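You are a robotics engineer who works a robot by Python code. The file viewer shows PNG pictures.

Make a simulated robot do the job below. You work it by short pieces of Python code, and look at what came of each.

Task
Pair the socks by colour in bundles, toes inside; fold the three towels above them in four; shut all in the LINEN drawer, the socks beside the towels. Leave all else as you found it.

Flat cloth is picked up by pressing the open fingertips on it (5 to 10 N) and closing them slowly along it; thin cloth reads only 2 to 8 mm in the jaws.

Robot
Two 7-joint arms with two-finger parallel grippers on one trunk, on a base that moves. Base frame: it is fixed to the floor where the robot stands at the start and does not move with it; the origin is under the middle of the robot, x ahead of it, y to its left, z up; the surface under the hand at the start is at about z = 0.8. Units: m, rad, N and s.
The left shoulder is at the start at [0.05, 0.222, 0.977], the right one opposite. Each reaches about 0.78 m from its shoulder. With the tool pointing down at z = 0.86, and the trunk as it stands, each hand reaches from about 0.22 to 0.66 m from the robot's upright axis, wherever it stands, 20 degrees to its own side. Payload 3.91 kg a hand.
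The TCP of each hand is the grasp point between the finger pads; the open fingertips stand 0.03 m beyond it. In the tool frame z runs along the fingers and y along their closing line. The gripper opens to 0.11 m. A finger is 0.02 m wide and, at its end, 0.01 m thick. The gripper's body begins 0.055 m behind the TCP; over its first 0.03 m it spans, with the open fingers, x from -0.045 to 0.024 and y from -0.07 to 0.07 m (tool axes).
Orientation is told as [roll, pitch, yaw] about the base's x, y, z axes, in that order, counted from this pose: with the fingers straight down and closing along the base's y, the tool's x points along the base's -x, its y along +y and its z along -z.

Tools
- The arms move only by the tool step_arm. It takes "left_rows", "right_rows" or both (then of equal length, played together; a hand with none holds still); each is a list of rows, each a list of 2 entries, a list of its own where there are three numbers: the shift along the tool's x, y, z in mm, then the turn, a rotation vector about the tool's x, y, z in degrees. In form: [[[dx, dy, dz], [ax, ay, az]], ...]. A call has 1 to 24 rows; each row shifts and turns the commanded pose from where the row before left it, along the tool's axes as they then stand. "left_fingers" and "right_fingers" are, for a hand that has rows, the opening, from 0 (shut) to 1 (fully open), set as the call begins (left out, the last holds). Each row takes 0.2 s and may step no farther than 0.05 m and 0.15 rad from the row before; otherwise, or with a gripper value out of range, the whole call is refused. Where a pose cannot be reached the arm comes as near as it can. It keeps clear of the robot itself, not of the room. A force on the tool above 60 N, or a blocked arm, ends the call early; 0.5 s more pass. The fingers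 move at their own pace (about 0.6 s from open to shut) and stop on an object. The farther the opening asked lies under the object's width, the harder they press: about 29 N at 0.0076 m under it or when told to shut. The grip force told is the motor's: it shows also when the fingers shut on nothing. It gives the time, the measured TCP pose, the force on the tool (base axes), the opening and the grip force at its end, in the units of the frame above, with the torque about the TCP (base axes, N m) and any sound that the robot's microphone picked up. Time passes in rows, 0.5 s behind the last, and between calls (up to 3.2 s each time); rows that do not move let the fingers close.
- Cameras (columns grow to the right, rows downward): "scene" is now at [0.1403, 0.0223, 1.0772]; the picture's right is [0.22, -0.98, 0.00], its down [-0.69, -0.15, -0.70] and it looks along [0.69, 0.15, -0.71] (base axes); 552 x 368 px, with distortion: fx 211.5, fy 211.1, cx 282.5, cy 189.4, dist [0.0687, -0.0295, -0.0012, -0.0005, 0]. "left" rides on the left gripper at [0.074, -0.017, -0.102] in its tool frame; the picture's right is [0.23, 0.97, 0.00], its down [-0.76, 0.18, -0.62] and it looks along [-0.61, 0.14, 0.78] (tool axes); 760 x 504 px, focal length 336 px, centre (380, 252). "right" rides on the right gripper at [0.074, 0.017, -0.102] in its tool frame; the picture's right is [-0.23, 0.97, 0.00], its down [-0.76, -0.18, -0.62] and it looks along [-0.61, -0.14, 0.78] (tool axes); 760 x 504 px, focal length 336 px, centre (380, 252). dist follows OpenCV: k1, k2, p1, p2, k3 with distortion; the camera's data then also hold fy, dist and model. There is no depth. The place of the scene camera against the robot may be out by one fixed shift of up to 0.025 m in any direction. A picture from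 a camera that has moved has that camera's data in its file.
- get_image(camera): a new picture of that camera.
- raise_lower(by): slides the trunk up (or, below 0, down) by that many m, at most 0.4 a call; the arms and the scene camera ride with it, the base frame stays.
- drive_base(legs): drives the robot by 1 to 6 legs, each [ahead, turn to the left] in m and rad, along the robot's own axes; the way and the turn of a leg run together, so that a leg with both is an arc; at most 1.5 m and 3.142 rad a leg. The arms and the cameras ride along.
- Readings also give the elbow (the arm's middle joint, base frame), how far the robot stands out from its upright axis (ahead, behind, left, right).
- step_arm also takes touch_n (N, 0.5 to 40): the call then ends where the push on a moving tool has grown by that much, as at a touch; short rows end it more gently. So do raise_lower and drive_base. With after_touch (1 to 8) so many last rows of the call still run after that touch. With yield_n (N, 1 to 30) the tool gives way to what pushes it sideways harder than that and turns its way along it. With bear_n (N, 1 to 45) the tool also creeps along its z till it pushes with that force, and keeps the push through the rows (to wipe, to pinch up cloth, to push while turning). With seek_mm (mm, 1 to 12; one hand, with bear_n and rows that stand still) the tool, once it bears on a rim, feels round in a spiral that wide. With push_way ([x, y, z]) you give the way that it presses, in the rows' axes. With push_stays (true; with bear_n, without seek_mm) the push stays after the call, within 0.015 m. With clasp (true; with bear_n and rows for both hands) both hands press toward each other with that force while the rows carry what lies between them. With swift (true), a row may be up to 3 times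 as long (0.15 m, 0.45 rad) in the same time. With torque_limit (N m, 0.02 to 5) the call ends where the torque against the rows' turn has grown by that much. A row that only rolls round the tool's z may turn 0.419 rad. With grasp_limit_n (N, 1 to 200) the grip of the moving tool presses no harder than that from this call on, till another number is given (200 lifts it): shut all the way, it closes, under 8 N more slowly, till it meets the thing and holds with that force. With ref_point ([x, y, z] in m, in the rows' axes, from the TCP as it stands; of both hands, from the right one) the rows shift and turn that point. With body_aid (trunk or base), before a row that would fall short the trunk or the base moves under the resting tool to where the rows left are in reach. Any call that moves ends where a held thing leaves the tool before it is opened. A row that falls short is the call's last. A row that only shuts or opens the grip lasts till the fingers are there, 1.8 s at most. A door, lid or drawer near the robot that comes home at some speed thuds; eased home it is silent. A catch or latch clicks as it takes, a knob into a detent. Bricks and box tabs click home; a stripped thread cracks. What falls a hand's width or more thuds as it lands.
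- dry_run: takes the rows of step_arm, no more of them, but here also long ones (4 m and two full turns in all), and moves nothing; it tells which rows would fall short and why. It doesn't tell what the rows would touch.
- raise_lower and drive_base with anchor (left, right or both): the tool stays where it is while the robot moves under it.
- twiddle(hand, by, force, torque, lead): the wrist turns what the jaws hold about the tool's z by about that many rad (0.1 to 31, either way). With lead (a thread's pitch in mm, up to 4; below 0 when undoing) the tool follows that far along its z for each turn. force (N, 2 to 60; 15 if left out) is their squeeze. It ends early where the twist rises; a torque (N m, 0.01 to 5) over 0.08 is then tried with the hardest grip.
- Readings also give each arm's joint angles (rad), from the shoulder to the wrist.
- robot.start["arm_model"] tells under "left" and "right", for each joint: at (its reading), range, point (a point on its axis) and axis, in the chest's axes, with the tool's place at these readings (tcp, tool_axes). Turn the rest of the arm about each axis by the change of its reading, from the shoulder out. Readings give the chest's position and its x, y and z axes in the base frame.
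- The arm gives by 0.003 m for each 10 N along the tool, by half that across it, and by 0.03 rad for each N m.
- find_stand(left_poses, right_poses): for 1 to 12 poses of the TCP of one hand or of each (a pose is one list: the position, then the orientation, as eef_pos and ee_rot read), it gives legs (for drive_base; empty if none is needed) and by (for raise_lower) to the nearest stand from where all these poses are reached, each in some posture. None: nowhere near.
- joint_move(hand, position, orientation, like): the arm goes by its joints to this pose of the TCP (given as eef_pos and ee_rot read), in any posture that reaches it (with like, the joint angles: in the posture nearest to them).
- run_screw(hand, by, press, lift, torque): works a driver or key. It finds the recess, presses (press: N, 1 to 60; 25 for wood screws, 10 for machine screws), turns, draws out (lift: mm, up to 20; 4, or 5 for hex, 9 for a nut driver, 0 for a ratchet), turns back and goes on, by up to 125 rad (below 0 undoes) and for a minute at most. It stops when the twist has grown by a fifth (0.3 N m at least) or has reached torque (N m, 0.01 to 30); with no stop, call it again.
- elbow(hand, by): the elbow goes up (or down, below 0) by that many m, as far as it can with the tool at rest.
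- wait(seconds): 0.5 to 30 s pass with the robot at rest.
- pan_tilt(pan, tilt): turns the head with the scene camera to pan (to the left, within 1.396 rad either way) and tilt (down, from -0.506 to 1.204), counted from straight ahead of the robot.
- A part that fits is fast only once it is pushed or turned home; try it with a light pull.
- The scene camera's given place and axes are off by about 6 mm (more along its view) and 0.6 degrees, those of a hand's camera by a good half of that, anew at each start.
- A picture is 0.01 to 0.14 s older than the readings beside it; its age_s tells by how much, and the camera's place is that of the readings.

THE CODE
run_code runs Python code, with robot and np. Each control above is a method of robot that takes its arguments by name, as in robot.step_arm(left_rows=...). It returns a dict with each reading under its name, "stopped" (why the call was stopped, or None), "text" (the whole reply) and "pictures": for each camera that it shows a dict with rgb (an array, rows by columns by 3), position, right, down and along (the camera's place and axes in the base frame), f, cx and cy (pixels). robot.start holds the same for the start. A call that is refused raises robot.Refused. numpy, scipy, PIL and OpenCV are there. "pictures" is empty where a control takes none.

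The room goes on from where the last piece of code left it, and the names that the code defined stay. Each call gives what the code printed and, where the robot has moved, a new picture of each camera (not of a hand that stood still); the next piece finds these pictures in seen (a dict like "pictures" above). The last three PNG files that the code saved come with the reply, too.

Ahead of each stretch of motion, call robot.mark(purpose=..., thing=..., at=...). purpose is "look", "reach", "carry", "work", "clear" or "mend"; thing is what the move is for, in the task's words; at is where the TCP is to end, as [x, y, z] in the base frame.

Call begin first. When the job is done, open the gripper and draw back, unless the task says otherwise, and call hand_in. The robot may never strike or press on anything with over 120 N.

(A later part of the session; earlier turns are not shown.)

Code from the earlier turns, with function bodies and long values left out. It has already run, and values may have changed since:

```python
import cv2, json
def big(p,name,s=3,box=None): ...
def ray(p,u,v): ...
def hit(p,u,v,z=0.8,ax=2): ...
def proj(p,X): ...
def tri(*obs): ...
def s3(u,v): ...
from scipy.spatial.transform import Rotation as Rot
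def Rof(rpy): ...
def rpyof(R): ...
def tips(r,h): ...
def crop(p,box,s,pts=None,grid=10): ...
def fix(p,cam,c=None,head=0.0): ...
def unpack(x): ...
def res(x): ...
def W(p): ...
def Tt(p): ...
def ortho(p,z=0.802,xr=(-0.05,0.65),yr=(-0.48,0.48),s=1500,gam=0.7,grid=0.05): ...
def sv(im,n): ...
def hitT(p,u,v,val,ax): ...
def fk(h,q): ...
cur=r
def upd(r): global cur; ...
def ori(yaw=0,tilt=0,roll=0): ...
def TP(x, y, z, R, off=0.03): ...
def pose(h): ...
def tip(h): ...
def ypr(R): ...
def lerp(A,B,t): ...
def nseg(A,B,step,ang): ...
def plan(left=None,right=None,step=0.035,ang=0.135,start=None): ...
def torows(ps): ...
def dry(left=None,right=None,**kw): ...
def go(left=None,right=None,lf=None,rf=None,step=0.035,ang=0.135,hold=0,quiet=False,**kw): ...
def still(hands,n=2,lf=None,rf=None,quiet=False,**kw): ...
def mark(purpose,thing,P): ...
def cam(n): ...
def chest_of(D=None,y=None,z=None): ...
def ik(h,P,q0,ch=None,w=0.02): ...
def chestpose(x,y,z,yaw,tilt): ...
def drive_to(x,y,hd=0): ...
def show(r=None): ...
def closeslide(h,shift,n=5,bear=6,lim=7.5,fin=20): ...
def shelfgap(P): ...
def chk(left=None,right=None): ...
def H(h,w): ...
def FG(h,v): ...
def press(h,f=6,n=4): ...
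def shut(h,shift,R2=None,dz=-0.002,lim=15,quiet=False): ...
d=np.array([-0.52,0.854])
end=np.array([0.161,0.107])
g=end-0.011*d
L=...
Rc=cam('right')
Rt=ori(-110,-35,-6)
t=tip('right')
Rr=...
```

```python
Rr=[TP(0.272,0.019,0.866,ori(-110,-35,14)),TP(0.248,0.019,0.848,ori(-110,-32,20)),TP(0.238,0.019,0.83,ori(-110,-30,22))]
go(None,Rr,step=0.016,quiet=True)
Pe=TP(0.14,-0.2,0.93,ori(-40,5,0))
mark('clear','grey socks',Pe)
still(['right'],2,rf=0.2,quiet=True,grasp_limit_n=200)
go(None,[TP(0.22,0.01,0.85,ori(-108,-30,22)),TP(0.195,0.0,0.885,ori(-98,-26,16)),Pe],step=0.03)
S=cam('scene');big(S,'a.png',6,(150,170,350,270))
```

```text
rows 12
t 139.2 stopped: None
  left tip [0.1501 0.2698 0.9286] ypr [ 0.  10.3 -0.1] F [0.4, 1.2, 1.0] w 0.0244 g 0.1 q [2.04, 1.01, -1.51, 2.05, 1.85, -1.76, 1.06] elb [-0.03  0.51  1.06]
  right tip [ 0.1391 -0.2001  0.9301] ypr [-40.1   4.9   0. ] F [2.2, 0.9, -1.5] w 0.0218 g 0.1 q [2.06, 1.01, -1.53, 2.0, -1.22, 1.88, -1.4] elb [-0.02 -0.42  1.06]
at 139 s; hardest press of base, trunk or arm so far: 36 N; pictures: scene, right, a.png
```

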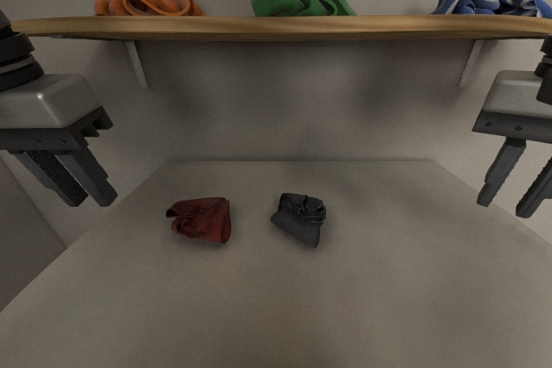

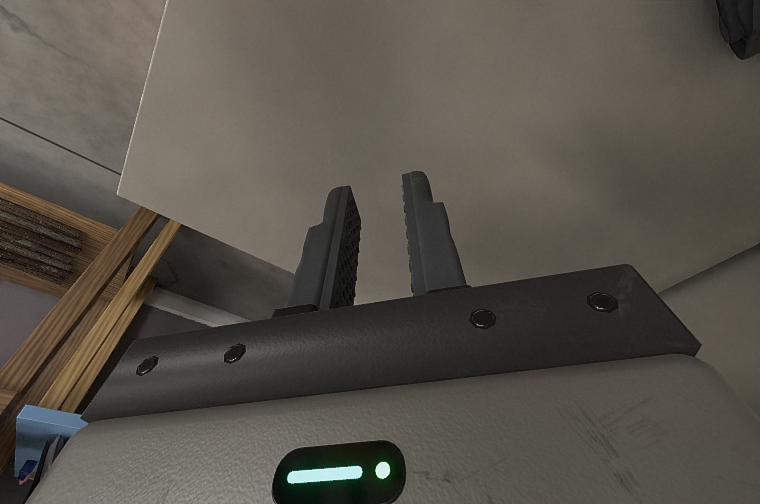

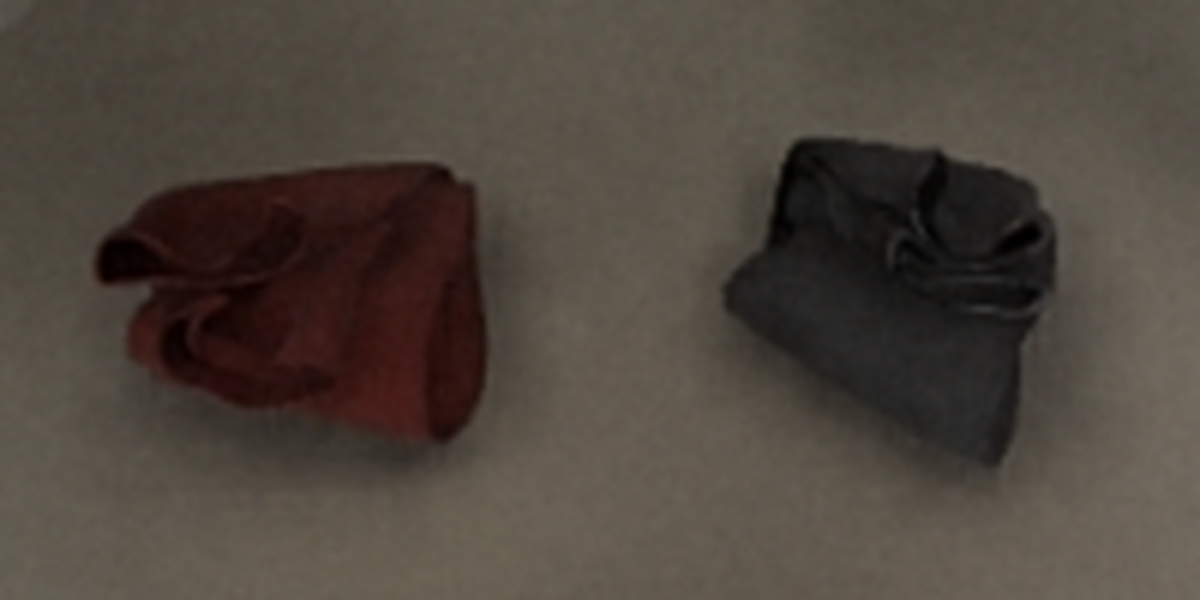

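```python
mark('reach','towels on the shelf',pose('left')[0]+[0,0,0.25])
upd(robot.raise_lower(by=0.25));show();print(cur['trunk travel left (down, up)'])
S=cam('scene');S6=S
sv(crop(S,(60,90,552,230),3.3,None,20),'a.png')
sv(ortho(S,z=1.135,xr=(0.28,0.60),yr=(-0.48,0.48),s=1700),'b.png')
```

```text
t 142.7 stopped: None
  left tip [0.1499 0.2696 1.178 ] ypr [ 0.  10.3 -0.1] F [1.1, 0.6, -0.6] w 0.0244 g 0.0 q [2.06, 1.01, -1.54, 2.05, 1.86, -1.75, 1.06] elb [-0.03  0.51  1.31]
  right tip [ 0.1391 -0.1996  1.1797] ypr [-40.3   4.9  -0.1] F [0.1, 0.0, 0.2] w 0.0218 g 0.1 q [2.06, 1.01, -1.53, 2.0, -1.22, 1.88, -1.39] elb [-0.02 -0.42  1.31]
[-0.469, 0.014]
at 143 s; hardest press of base, trunk or arm so far: 36 N; pictures: scene, right, left, a.png, b.png
```

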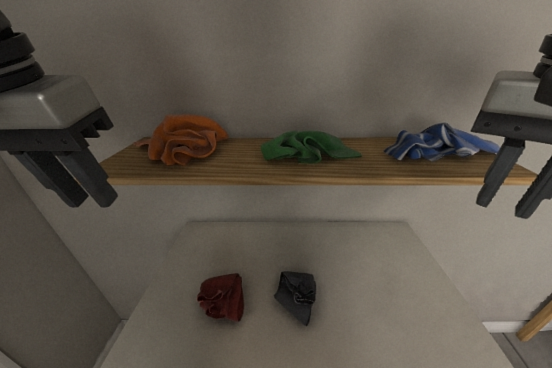

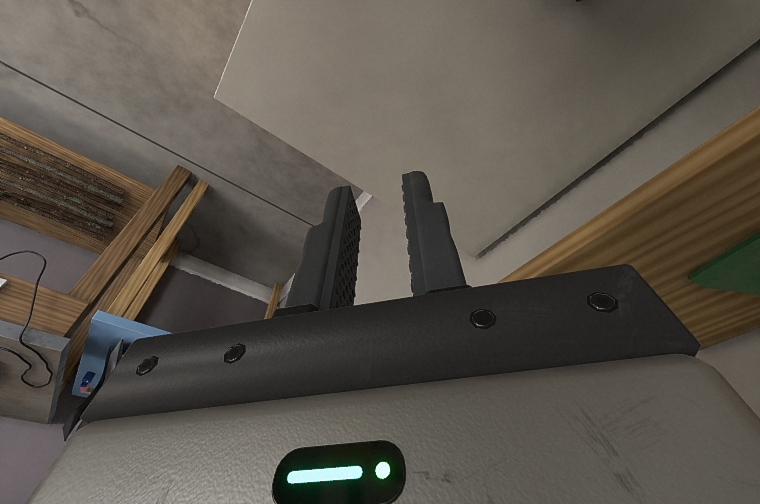

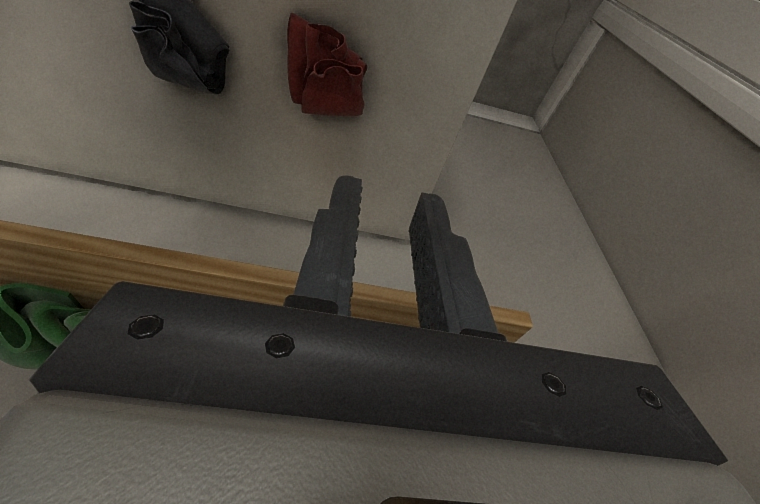

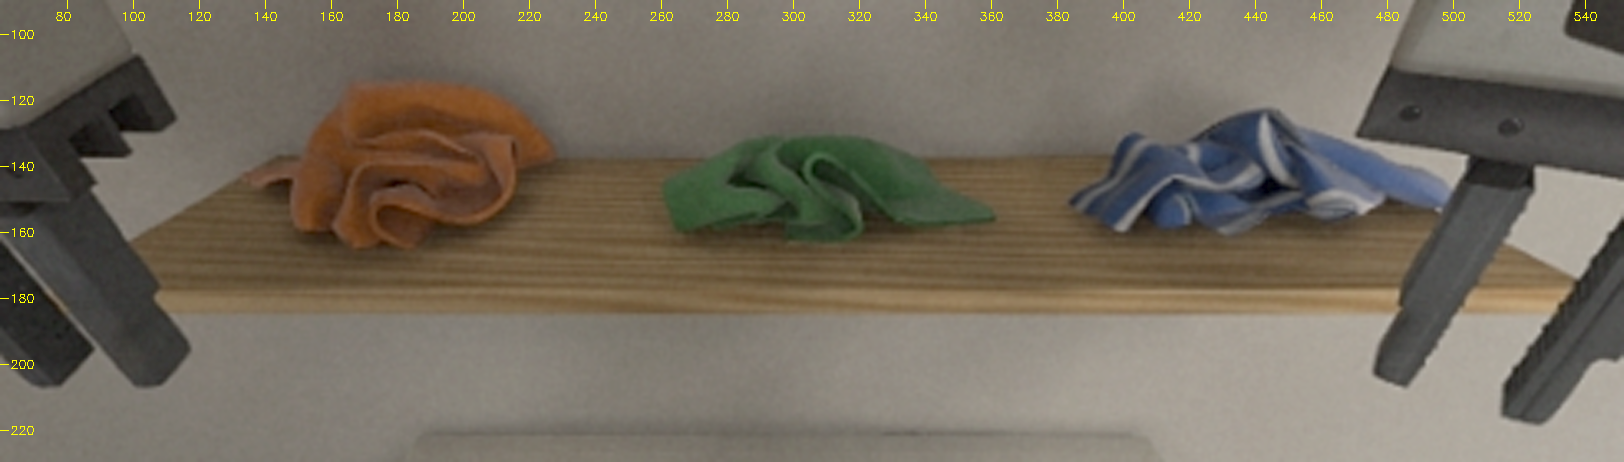

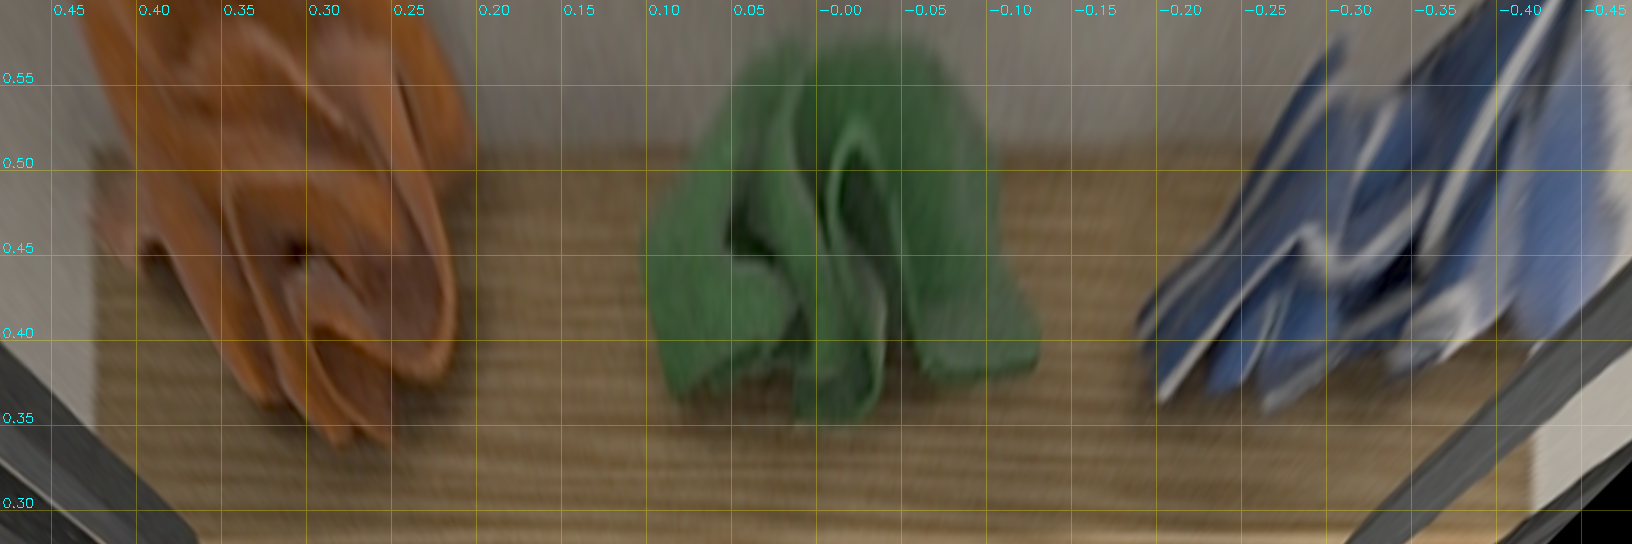

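```python
L=[TP(0.22,0.22,1.215,ori(-10,18)),TP(0.33,0.10,1.225,ori(-25,25))];Rr=[TP(0.22,-0.17,1.215,ori(-20,15)),TP(0.33,-0.10,1.225,ori(5,25))]
chk(L,Rr)
mark('reach','green towel',Rr[-1])
go(L,Rr,lf=0.45,rf=0.45,step=0.04)
Lc=cam('left');Rc=cam('right');S=cam('scene')
def up(p,box=None,s=2,gam=0.7):
    im=p['rgb'] if box is None else p['rgb'][box[1]:box[3],box[0]:box[2]]
    im=cv2.resize(im,None,fx=s,fy=s,interpolation=cv2.INTER_CUBIC)
    return np.clip(255*(im/255.)**gam,0,255).astype(np.uint8)[::-1,::-1].copy()
sv(ortho(Lc,z=1.13,xr=(0.3,0.58),yr=(-0.18,0.16),s=3000,grid=0.02),'a.png');sv(ortho(Rc,z=1.13,xr=(0.3,0.58),yr=(-0.18,0.16),s=3000,grid=0.02),'b.png')
```

```text
shelf gap {'left': np.float64(0.099), 'right': np.float64(0.099)} DRY every row is in reach
rows 7
t 144.6 stopped: None
  left tip [0.3292 0.1004 1.2245] ypr [-25.   25.   -0.1] F [2.3, 1.0, 1.4] w 0.0492 g 0.0 q [1.96, 0.38, -1.5, 1.31, 1.65, -1.49, 0.53] elb [0.08 0.36 1.34]
  right tip [ 0.3299 -0.0995  1.226 ] ypr [ 5.2 25.1  0. ] F [-0.4, 0.8, 0.2] w 0.05 g 0.0 q [2.0, 0.56, -1.54, 1.44, -1.56, 1.57, -2.33] elb [ 0.06 -0.32  1.34]
at 145 s; hardest press of base, trunk or arm so far: 36 N; pictures: scene, right, left, a.png, b.png
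```

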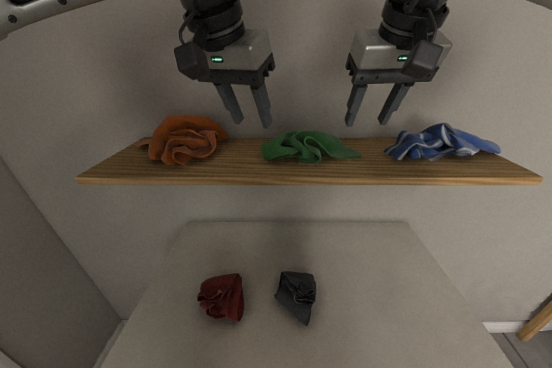

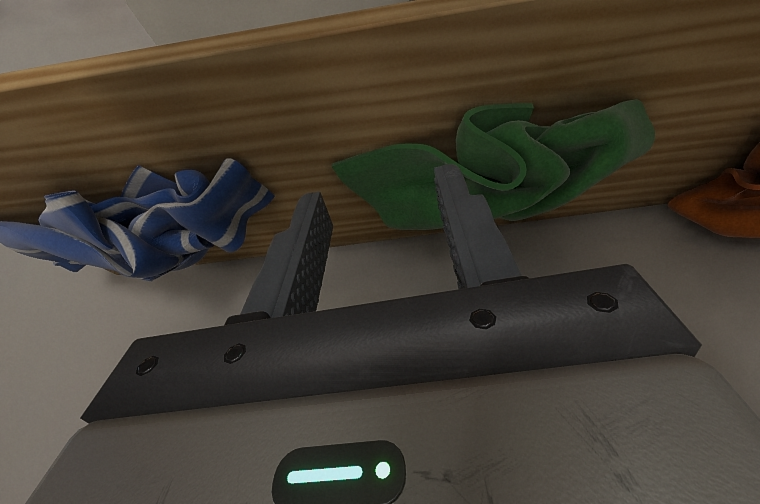

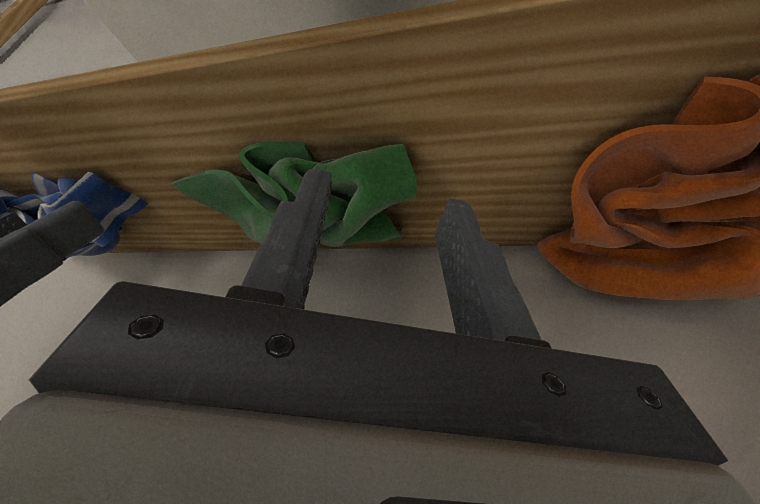

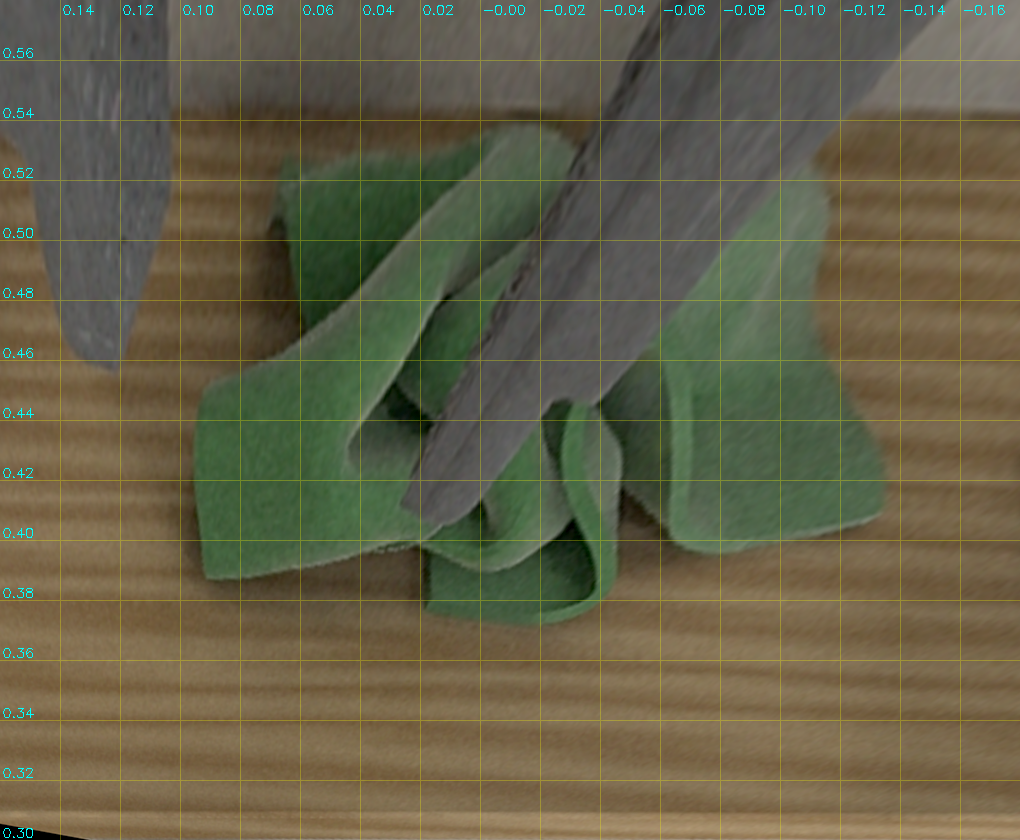

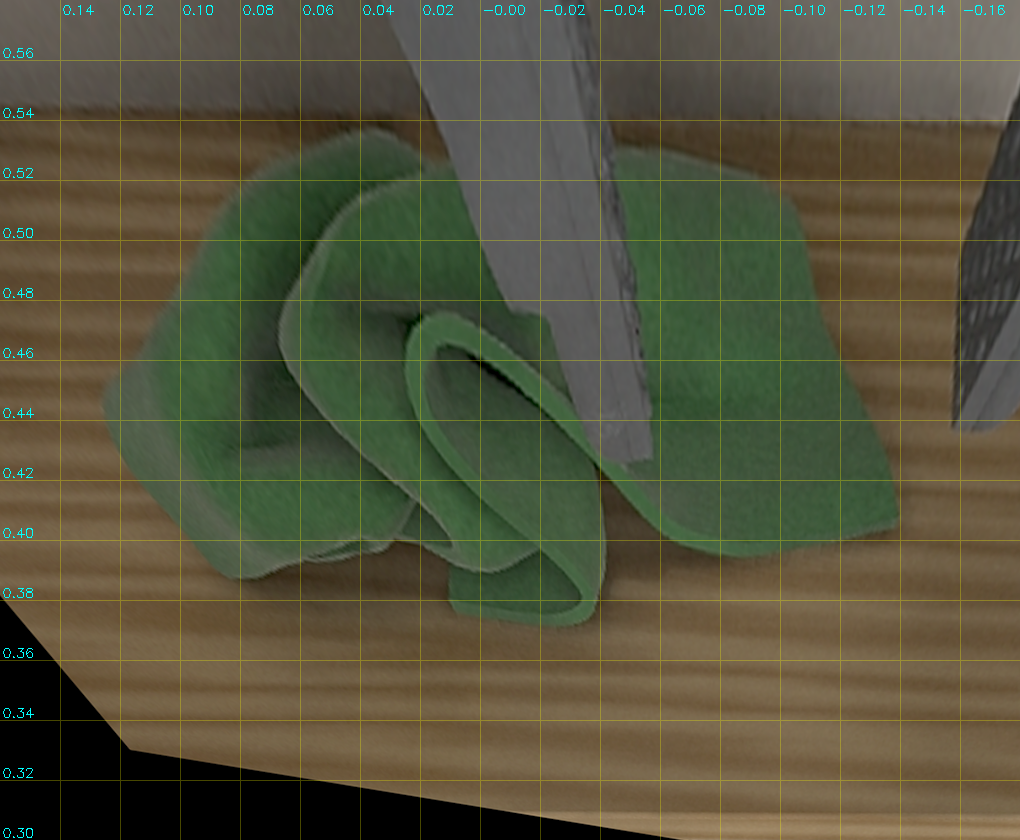

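```python
def triT(*obs):
    X,e=tri(*obs);return np.round(Tt(X),4),e
print(triT((Rc,332,167),(Lc,171,182),(S,361,156)))
print(hitT(Rc,332,167,1.122,2),hitT(Lc,171,182,1.122,2))
print('B',triT((Rc,534,103),(Lc,304,143)))
Rt=ori(-32,22,2)
A=hitT(Rc,332,167,1.122,2)[:2]*0.6+hitT(Lc,171,182,1.122,2)[:2]*0.4
u=np.array([np.sin(np.radians(32)),np.cos(np.radians(32))]);v=np.array([u[1],-u[0]])
g=A+0.016*u+0.005*v;print(A,g)
Rr=[TP(g[0]-0.015,g[1]+0.005,1.17,Rt),TP(*g,1.133,Rt)]
L=[TP(0.26,0.18,1.22,ori(0,12)),TP(0.2,0.24,1.2,ori(20,0))]
chk(L,Rr)
mark('reach','green towel (corner)',Rr[-1])
go(L,Rr,rf=0.42,step=[0.035,0.03],quiet=True)
still(['right'],6,bear_n=6)
```

```text
(array([ 0.4135, -0.1402,  1.1242]), [array([-0. , -1.5]), array([1. , 0.1]), array([ 0.4, -0.5])])
[ 0.4177 -0.1411  1.122 ] [ 0.4157 -0.1446  1.122 ]
B (array([0.383 , 0.0137, 1.1235]), [array([-0. ,  0.3]), array([-0. , -0.2])])
[ 0.4169 -0.1425] [ 0.4296 -0.1316]
shelf gap {'left': np.float64(0.099), 'right': np.float64(0.007)} DRY every row is in reach
t 148.3 stopped: None
  left tip [0.1998 0.2395 1.2013] ypr [19.9  0.1 -0.1] F [0.9, 0.0, 1.4] w 0.0492 g 0.1 q [2.05, 0.73, -1.58, 1.63, 1.95, -1.85, 1.29] elb [0.02 0.45 1.33]
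  right tip [ 0.4327 -0.1341  1.1267] ypr [-32.3  22.1   2.5] F [-2.0, 0.9, 4.9] w 0.0459 g 0.0 q [1.81, 0.26, -1.71, 0.82, -1.68, 1.47, -2.02] elb [ 0.11 -0.23  1.29]
at 148 s; hardest press of base, trunk or arm so far: 36 N; pictures: scene, right, left
```

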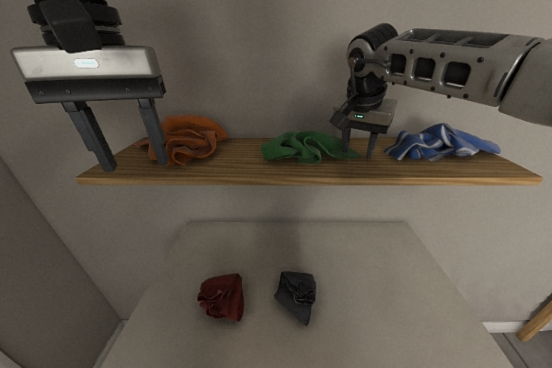

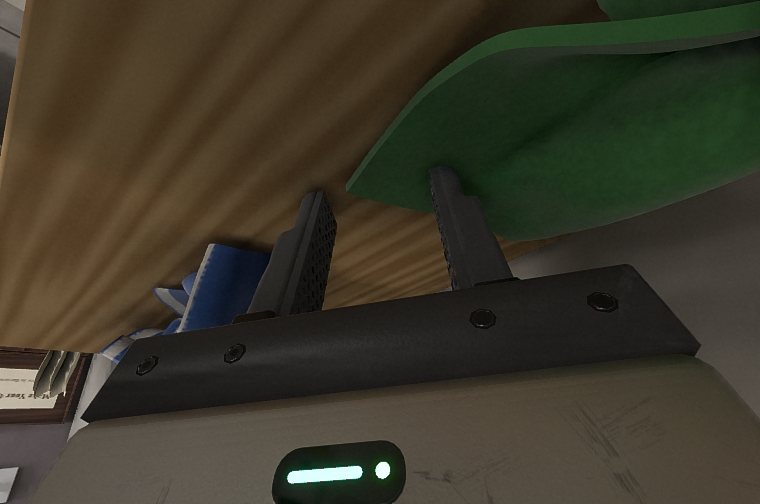

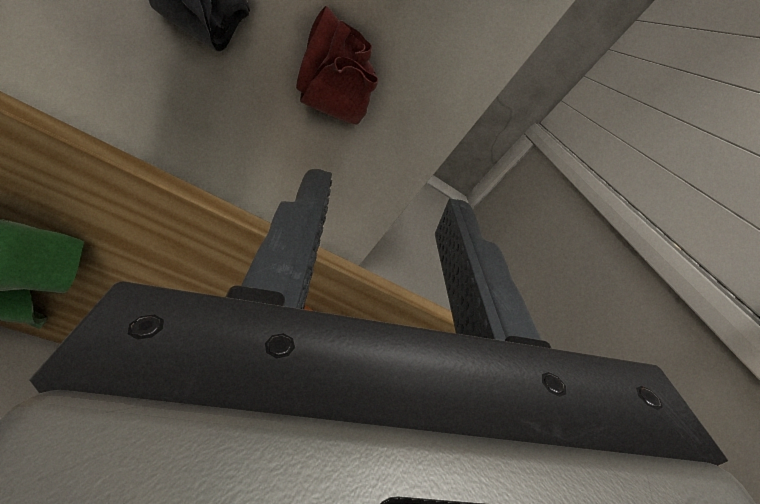

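```python
shut('right',0.012*u,ori(-32,22,3),dz=-0.002,lim=20)
sv(cam('right')['rgb'],'a.png')
t=tip('right')
assert cur['right_gripper_width']>0.002
Rr=[TP(t[0]-0.012,t[1]+0.012,1.17,ori(-32,22,0)),TP(0.36,-0.09,1.25,ori(-42,22,0))]
chk(None,Rr)
mark('carry','green towel',TP(0.16,-0.04,1.26,ori(-90,0,0)))
go(None,Rr,step=0.025)
```

```text
rows 11
t 150.5 stopped: None
  left tip [0.1995 0.2398 1.2014] ypr [19.9  0.1 -0.1] F [0.7, 0.4, 0.8] w 0.0492 g 0.0 q [2.05, 0.73, -1.58, 1.63, 1.95, -1.85, 1.29] elb [0.02 0.45 1.33]
  right tip [ 0.4387 -0.1251  1.1272] ypr [-31.9  22.1   2.8] F [1.1, 0.0, 8.9] w 0.0026 g 17.6 q [1.81, 0.22, -1.7, 0.75, -1.68, 1.46, -2.05] elb [ 0.11 -0.22  1.29]
shelf gap {'right': np.float64(0.001)} DRY every row is in reach
rows 7
t 152.4 stopped: None
  left tip [0.2005 0.2398 1.2011] ypr [19.9  0.1  0. ] F [0.3, 0.8, 1.4] w 0.0492 g 0.1 q [2.05, 0.73, -1.58, 1.63, 1.95, -1.85, 1.29] elb [0.02 0.45 1.33]
  right tip [ 0.3615 -0.0892  1.2447] ypr [-42.   21.8  -0.5] F [0.0, 0.4, -0.5] w 0.0026 g 16.9 q [2.04, 0.16, -1.66, 0.85, -1.6, 1.81, -1.77] elb [ 0.09 -0.2   1.36]
at 152 s; hardest press of base, trunk or arm so far: 36 N; pictures: scene, right, a.png
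```

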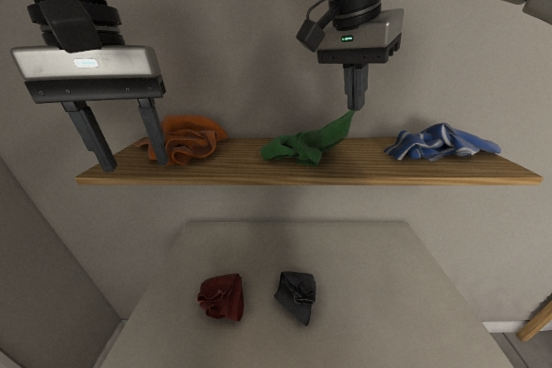

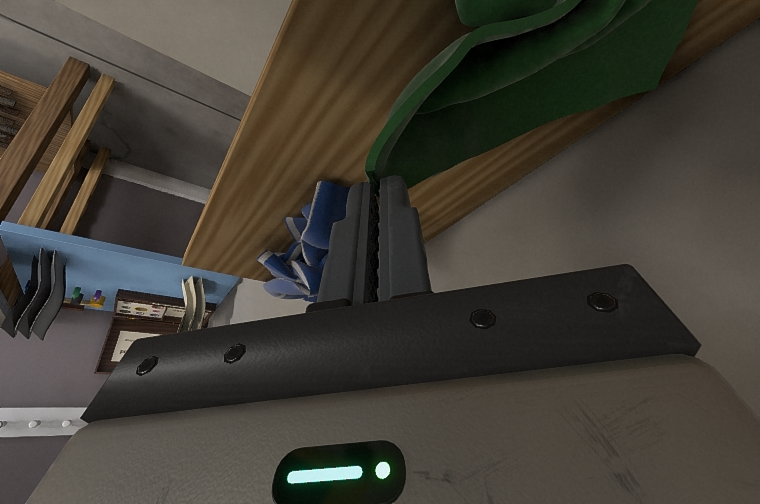

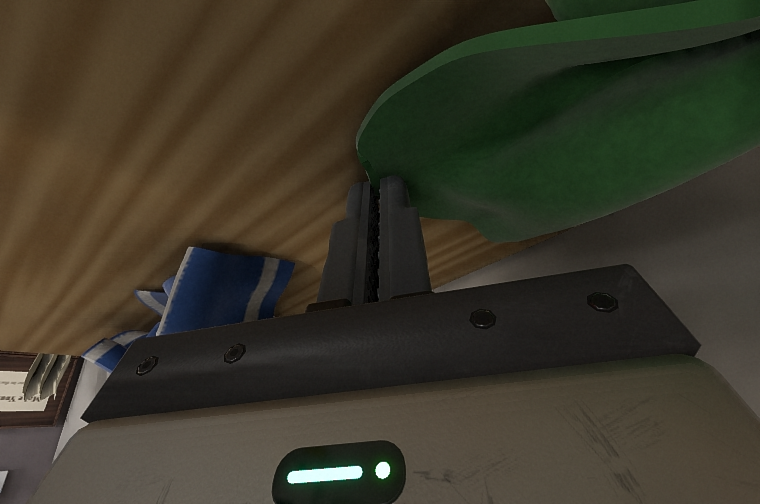

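```python
Rr=[TP(0.26,-0.06,1.28,ori(-62,12,8)),TP(0.15,-0.05,1.27,ori(-85,-10,5))]
L=[TP(0.18,0.24,1.14,ori(50,-20,0)),TP(0.14,0.2,1.06,ori(88,-58,0))]
chk(L,Rr)
go(L,Rr,step=0.03)
Lc=cam('left');Rc=cam('right');S=cam('scene')
sv(crop(S,(220,80,440,368),4,None,20),'a.png')
```

```text
shelf gap {'left': np.float64(0.067), 'right': np.float64(0.12)} DRY every row is in reach
rows 12
t 155.6 stopped: None
  left tip [0.1401 0.2005 1.06  ] ypr [ 88.1 -57.7  -0.1] F [-0.8, 2.9, 1.3] w 0.0492 g 0.1 q [1.48, 1.31, -1.64, 1.98, 2.46, -0.96, 1.82] elb [-0.09  0.55  1.22]
  right tip [ 0.1497 -0.0501  1.2701] ypr [-85.1 -10.2   4.9] F [0.8, 2.4, 1.0] w 0.0026 g 16.8 q [2.3, 0.62, -1.62, 1.71, -0.92, 1.66, -0.48] elb [ 0.01 -0.34  1.39]
at 156 s; hardest press of base, trunk or arm so far: 36 N; pictures: scene, right, left, a.png
```

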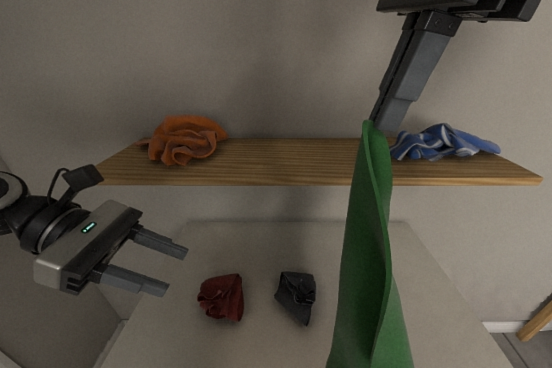

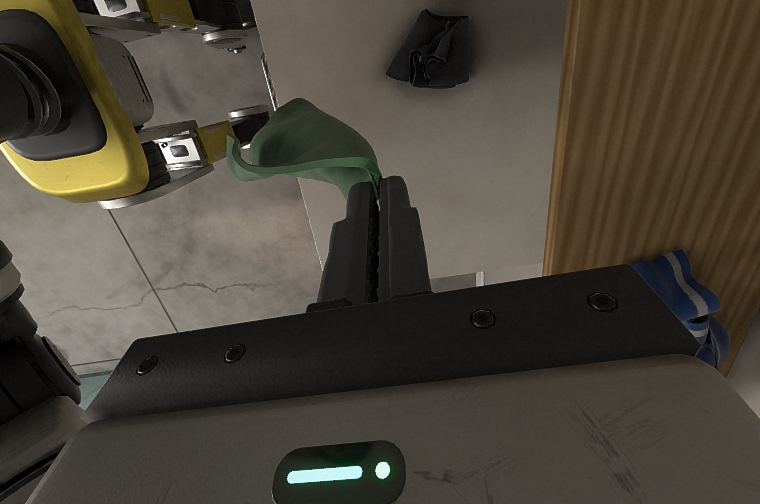

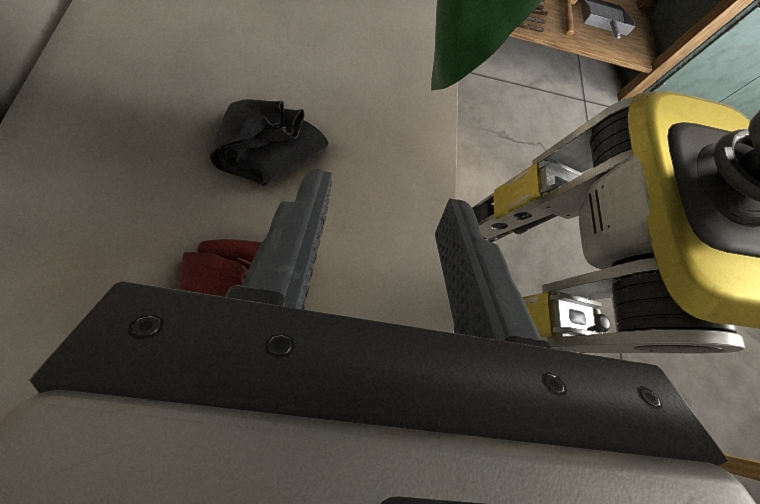

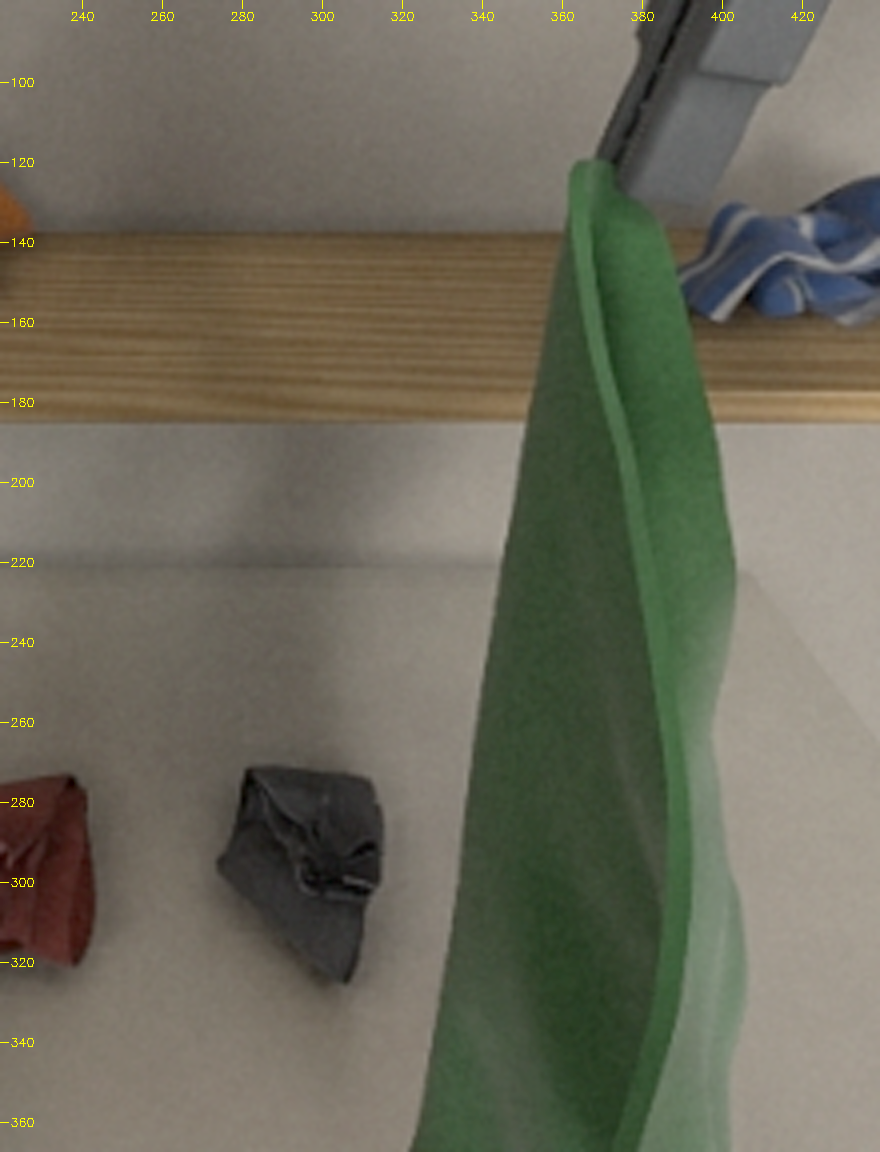

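```python
mark('look','green towel (second corner)',pose('left'))
upd(robot.pan_tilt(pan=0,tilt=0.85))
upd(robot.wait(seconds=2))
Lc=cam('left');Rc=cam('right');S=cam('scene')
sv(crop(S,(240,30,440,368),3.3,None,20),'a.png');sv(Lc['rgb'],'b.png');sv(Rc['rgb'],'c.png')
```

```text
at 160 s; hardest press of base, trunk or arm so far: 36 N; pictures: scene, a.png, b.png, c.png
```

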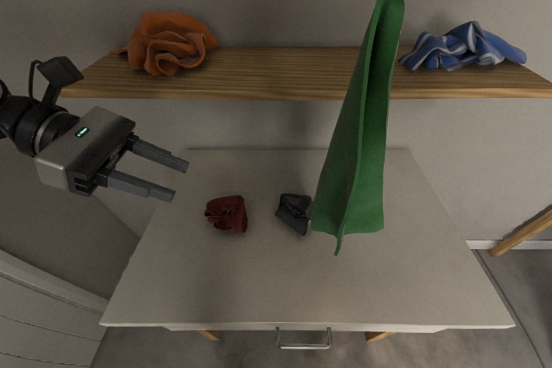

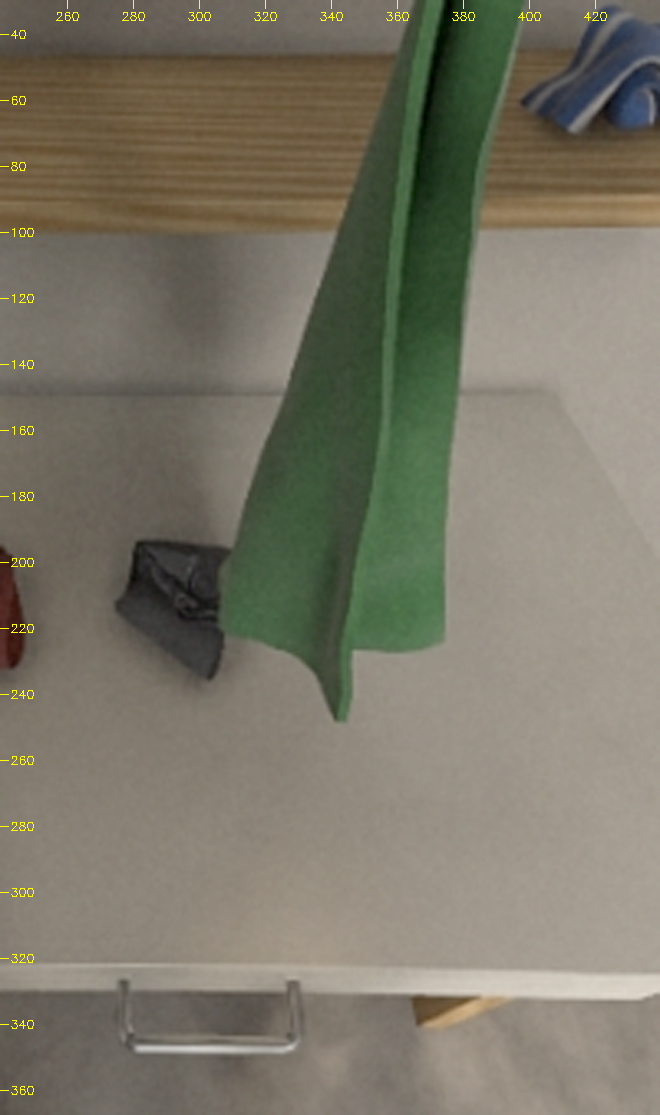

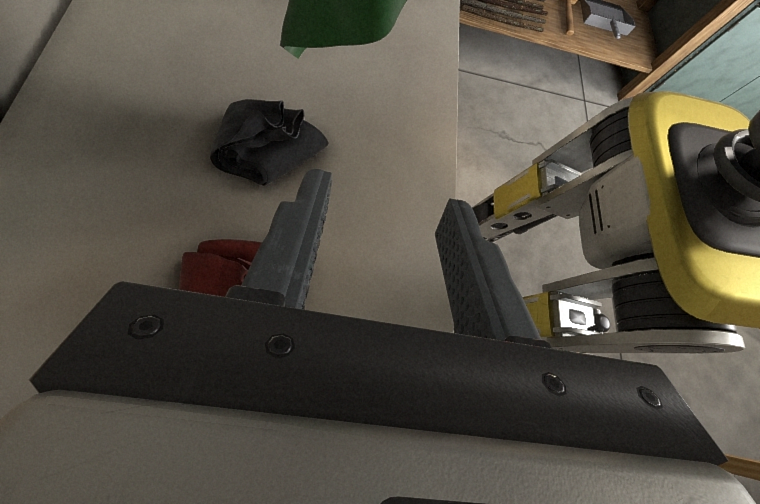

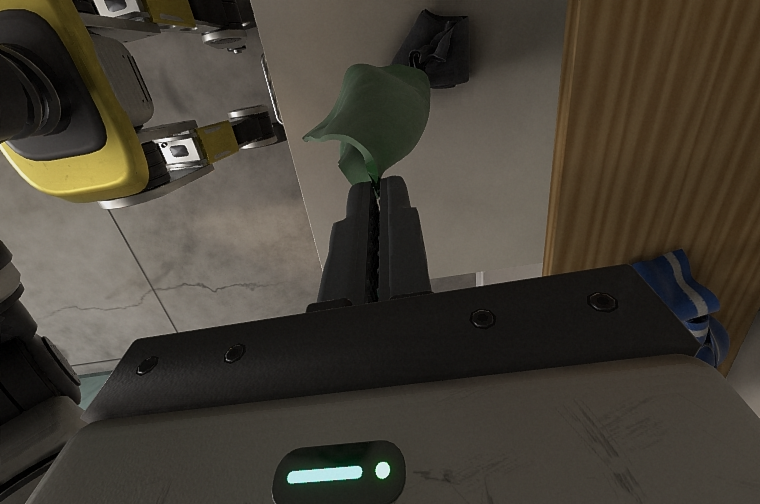

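```python
print(triT((S,342.5,247),(Rc,303,138)))
def gmask(p):
    h=cv2.cvtColor(p['rgb'],cv2.COLOR_RGB2HSV);return (h[...,0]>45)&(h[...,0]<80)&(h[...,1]>70)&(h[...,2]>20)
for i in range(3):
    p=cam('scene');m=gmask(p);ys,xs=np.nonzero(m[150:300]);print(xs.mean(),ys.max()+150,xs[ys==ys.max()].mean())
Lc=cam('left');Rc=cam('right');S=cam('scene')
sv(crop(S,(280,150,420,280),6,None,10),'a.png');sv(crop(Rc,(270,30,460,210),5,None,20),'b.png');sv(crop(Lc,(240,0,460,110),4,None,20),'c.png')
```

```text
(array([ 0.0669, -0.0503,  0.9923]), [array([1.9, 0.3]), array([ 0.1, -2.5])])
344.955403443269 246 356.0
343.3081081081081 243 356.5
341.072029084299 239 357.5
at 164 s; hardest press of base, trunk or arm so far: 36 N; pictures: a.png, b.png, c.png
```

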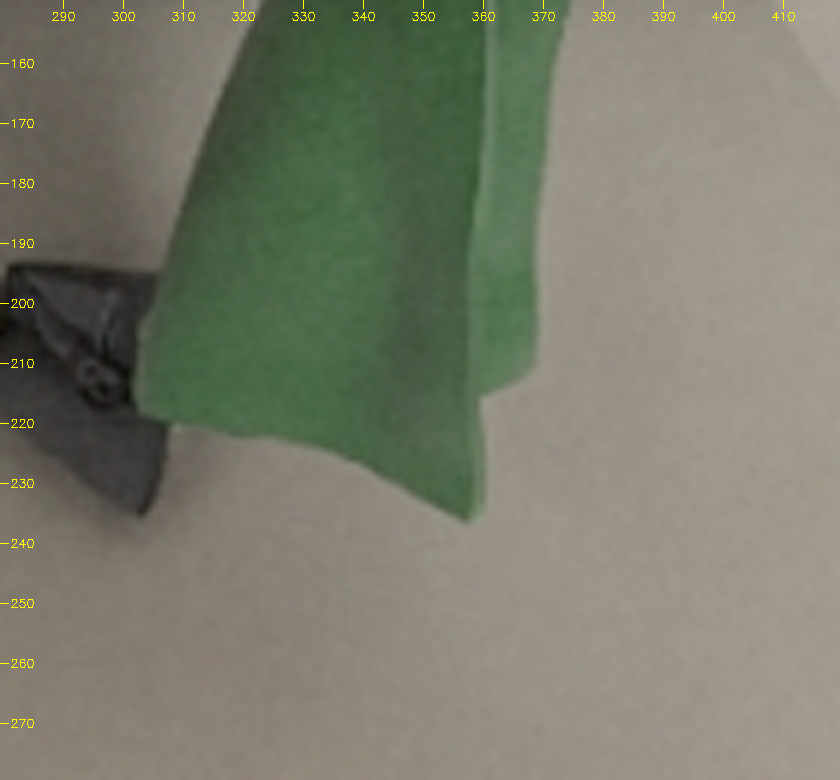

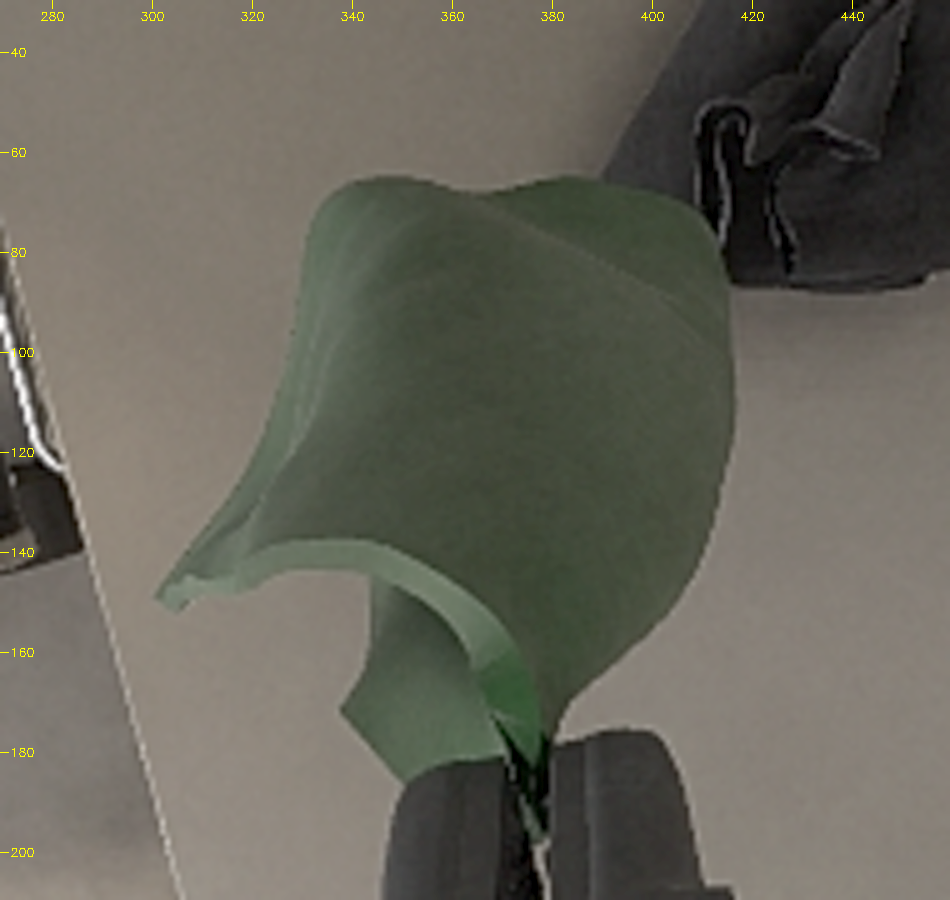

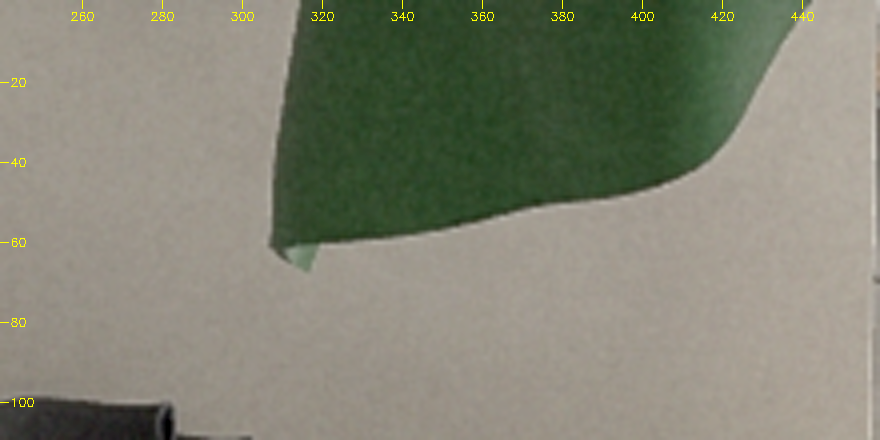

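```python
def spin(P,deg): return (P[0],P[1]@Rot.from_euler('z',deg,degrees=True).as_matrix())
Pr=pose('right')
Rr=[spin(Pr,50),spin(Pr,100)]
L=[TP(0.13,0.17,1.03,ori(98,-75,0)),TP(0.11,0.13,1.005,ori(105,-88,0))]
chk(L,Rr)
mark('reach','green towel (second corner)',L[-1])
go(L,Rr,lf=0.6,ang=0.11,hold=4)
def snap(): 
    global Lc,Rc,S
    Lc=cam('left');Rc=cam('right');S=cam('scene')
```

```text
shelf gap {'left': np.float64(0.103), 'right': np.float64(0.204)} DRY every row is in reach
rows 20
t 169.6 stopped: None
  left tip [0.1092 0.1298 1.005 ] ypr [110.4 -88.2   5.5] F [1.7, 3.2, 1.1] w 0.0662 g 0.1 q [0.2, 1.16, -0.83, 2.09, 2.88, -0.54, 1.09] elb [-0.15  0.53  1.1 ]
  right tip [ 0.15   -0.0505  1.2699] ypr [174.2  -3.2 -10.9] F [0.2, 2.2, 0.6] w 0.0026 g 17.2 q [2.55, 0.58, -1.96, 1.71, -0.73, 1.49, 1.11] elb [-0.03 -0.33  1.44]
at 170 s; hardest press of base, trunk or arm so far: 36 N; pictures: scene, right, left
```

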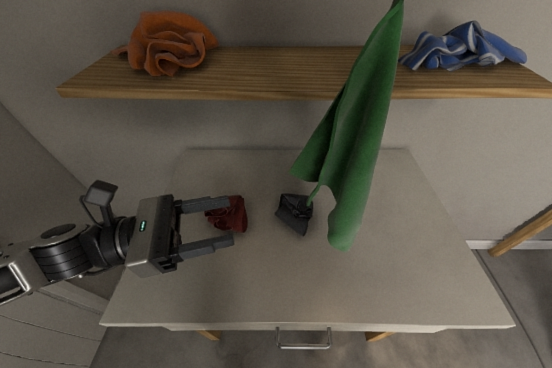

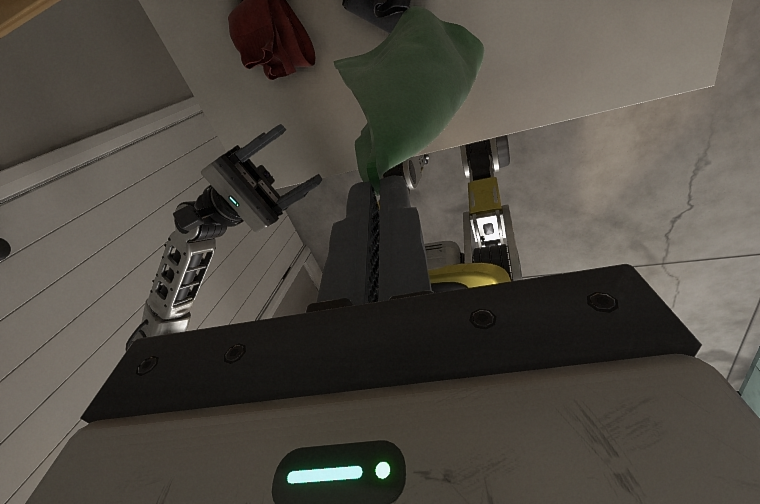

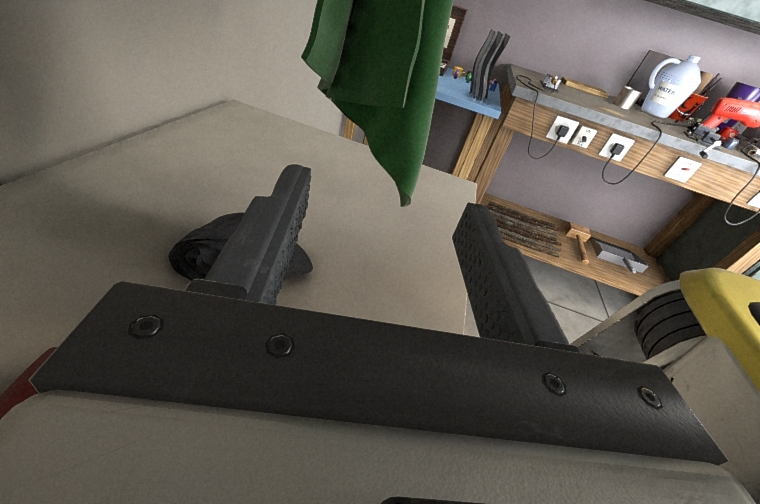

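```python
snap()
sv(crop(S,(260,130,420,290),5,None,10),'a.png');sv(crop(Rc,(250,20,470,220),4,None,20),'b.png');sv(crop(Lc,(200,0,560,260),3,None,20),'c.png')
```

```text
at 172 s; hardest press of base, trunk or arm so far: 36 N; pictures: a.png, b.png, c.png
```

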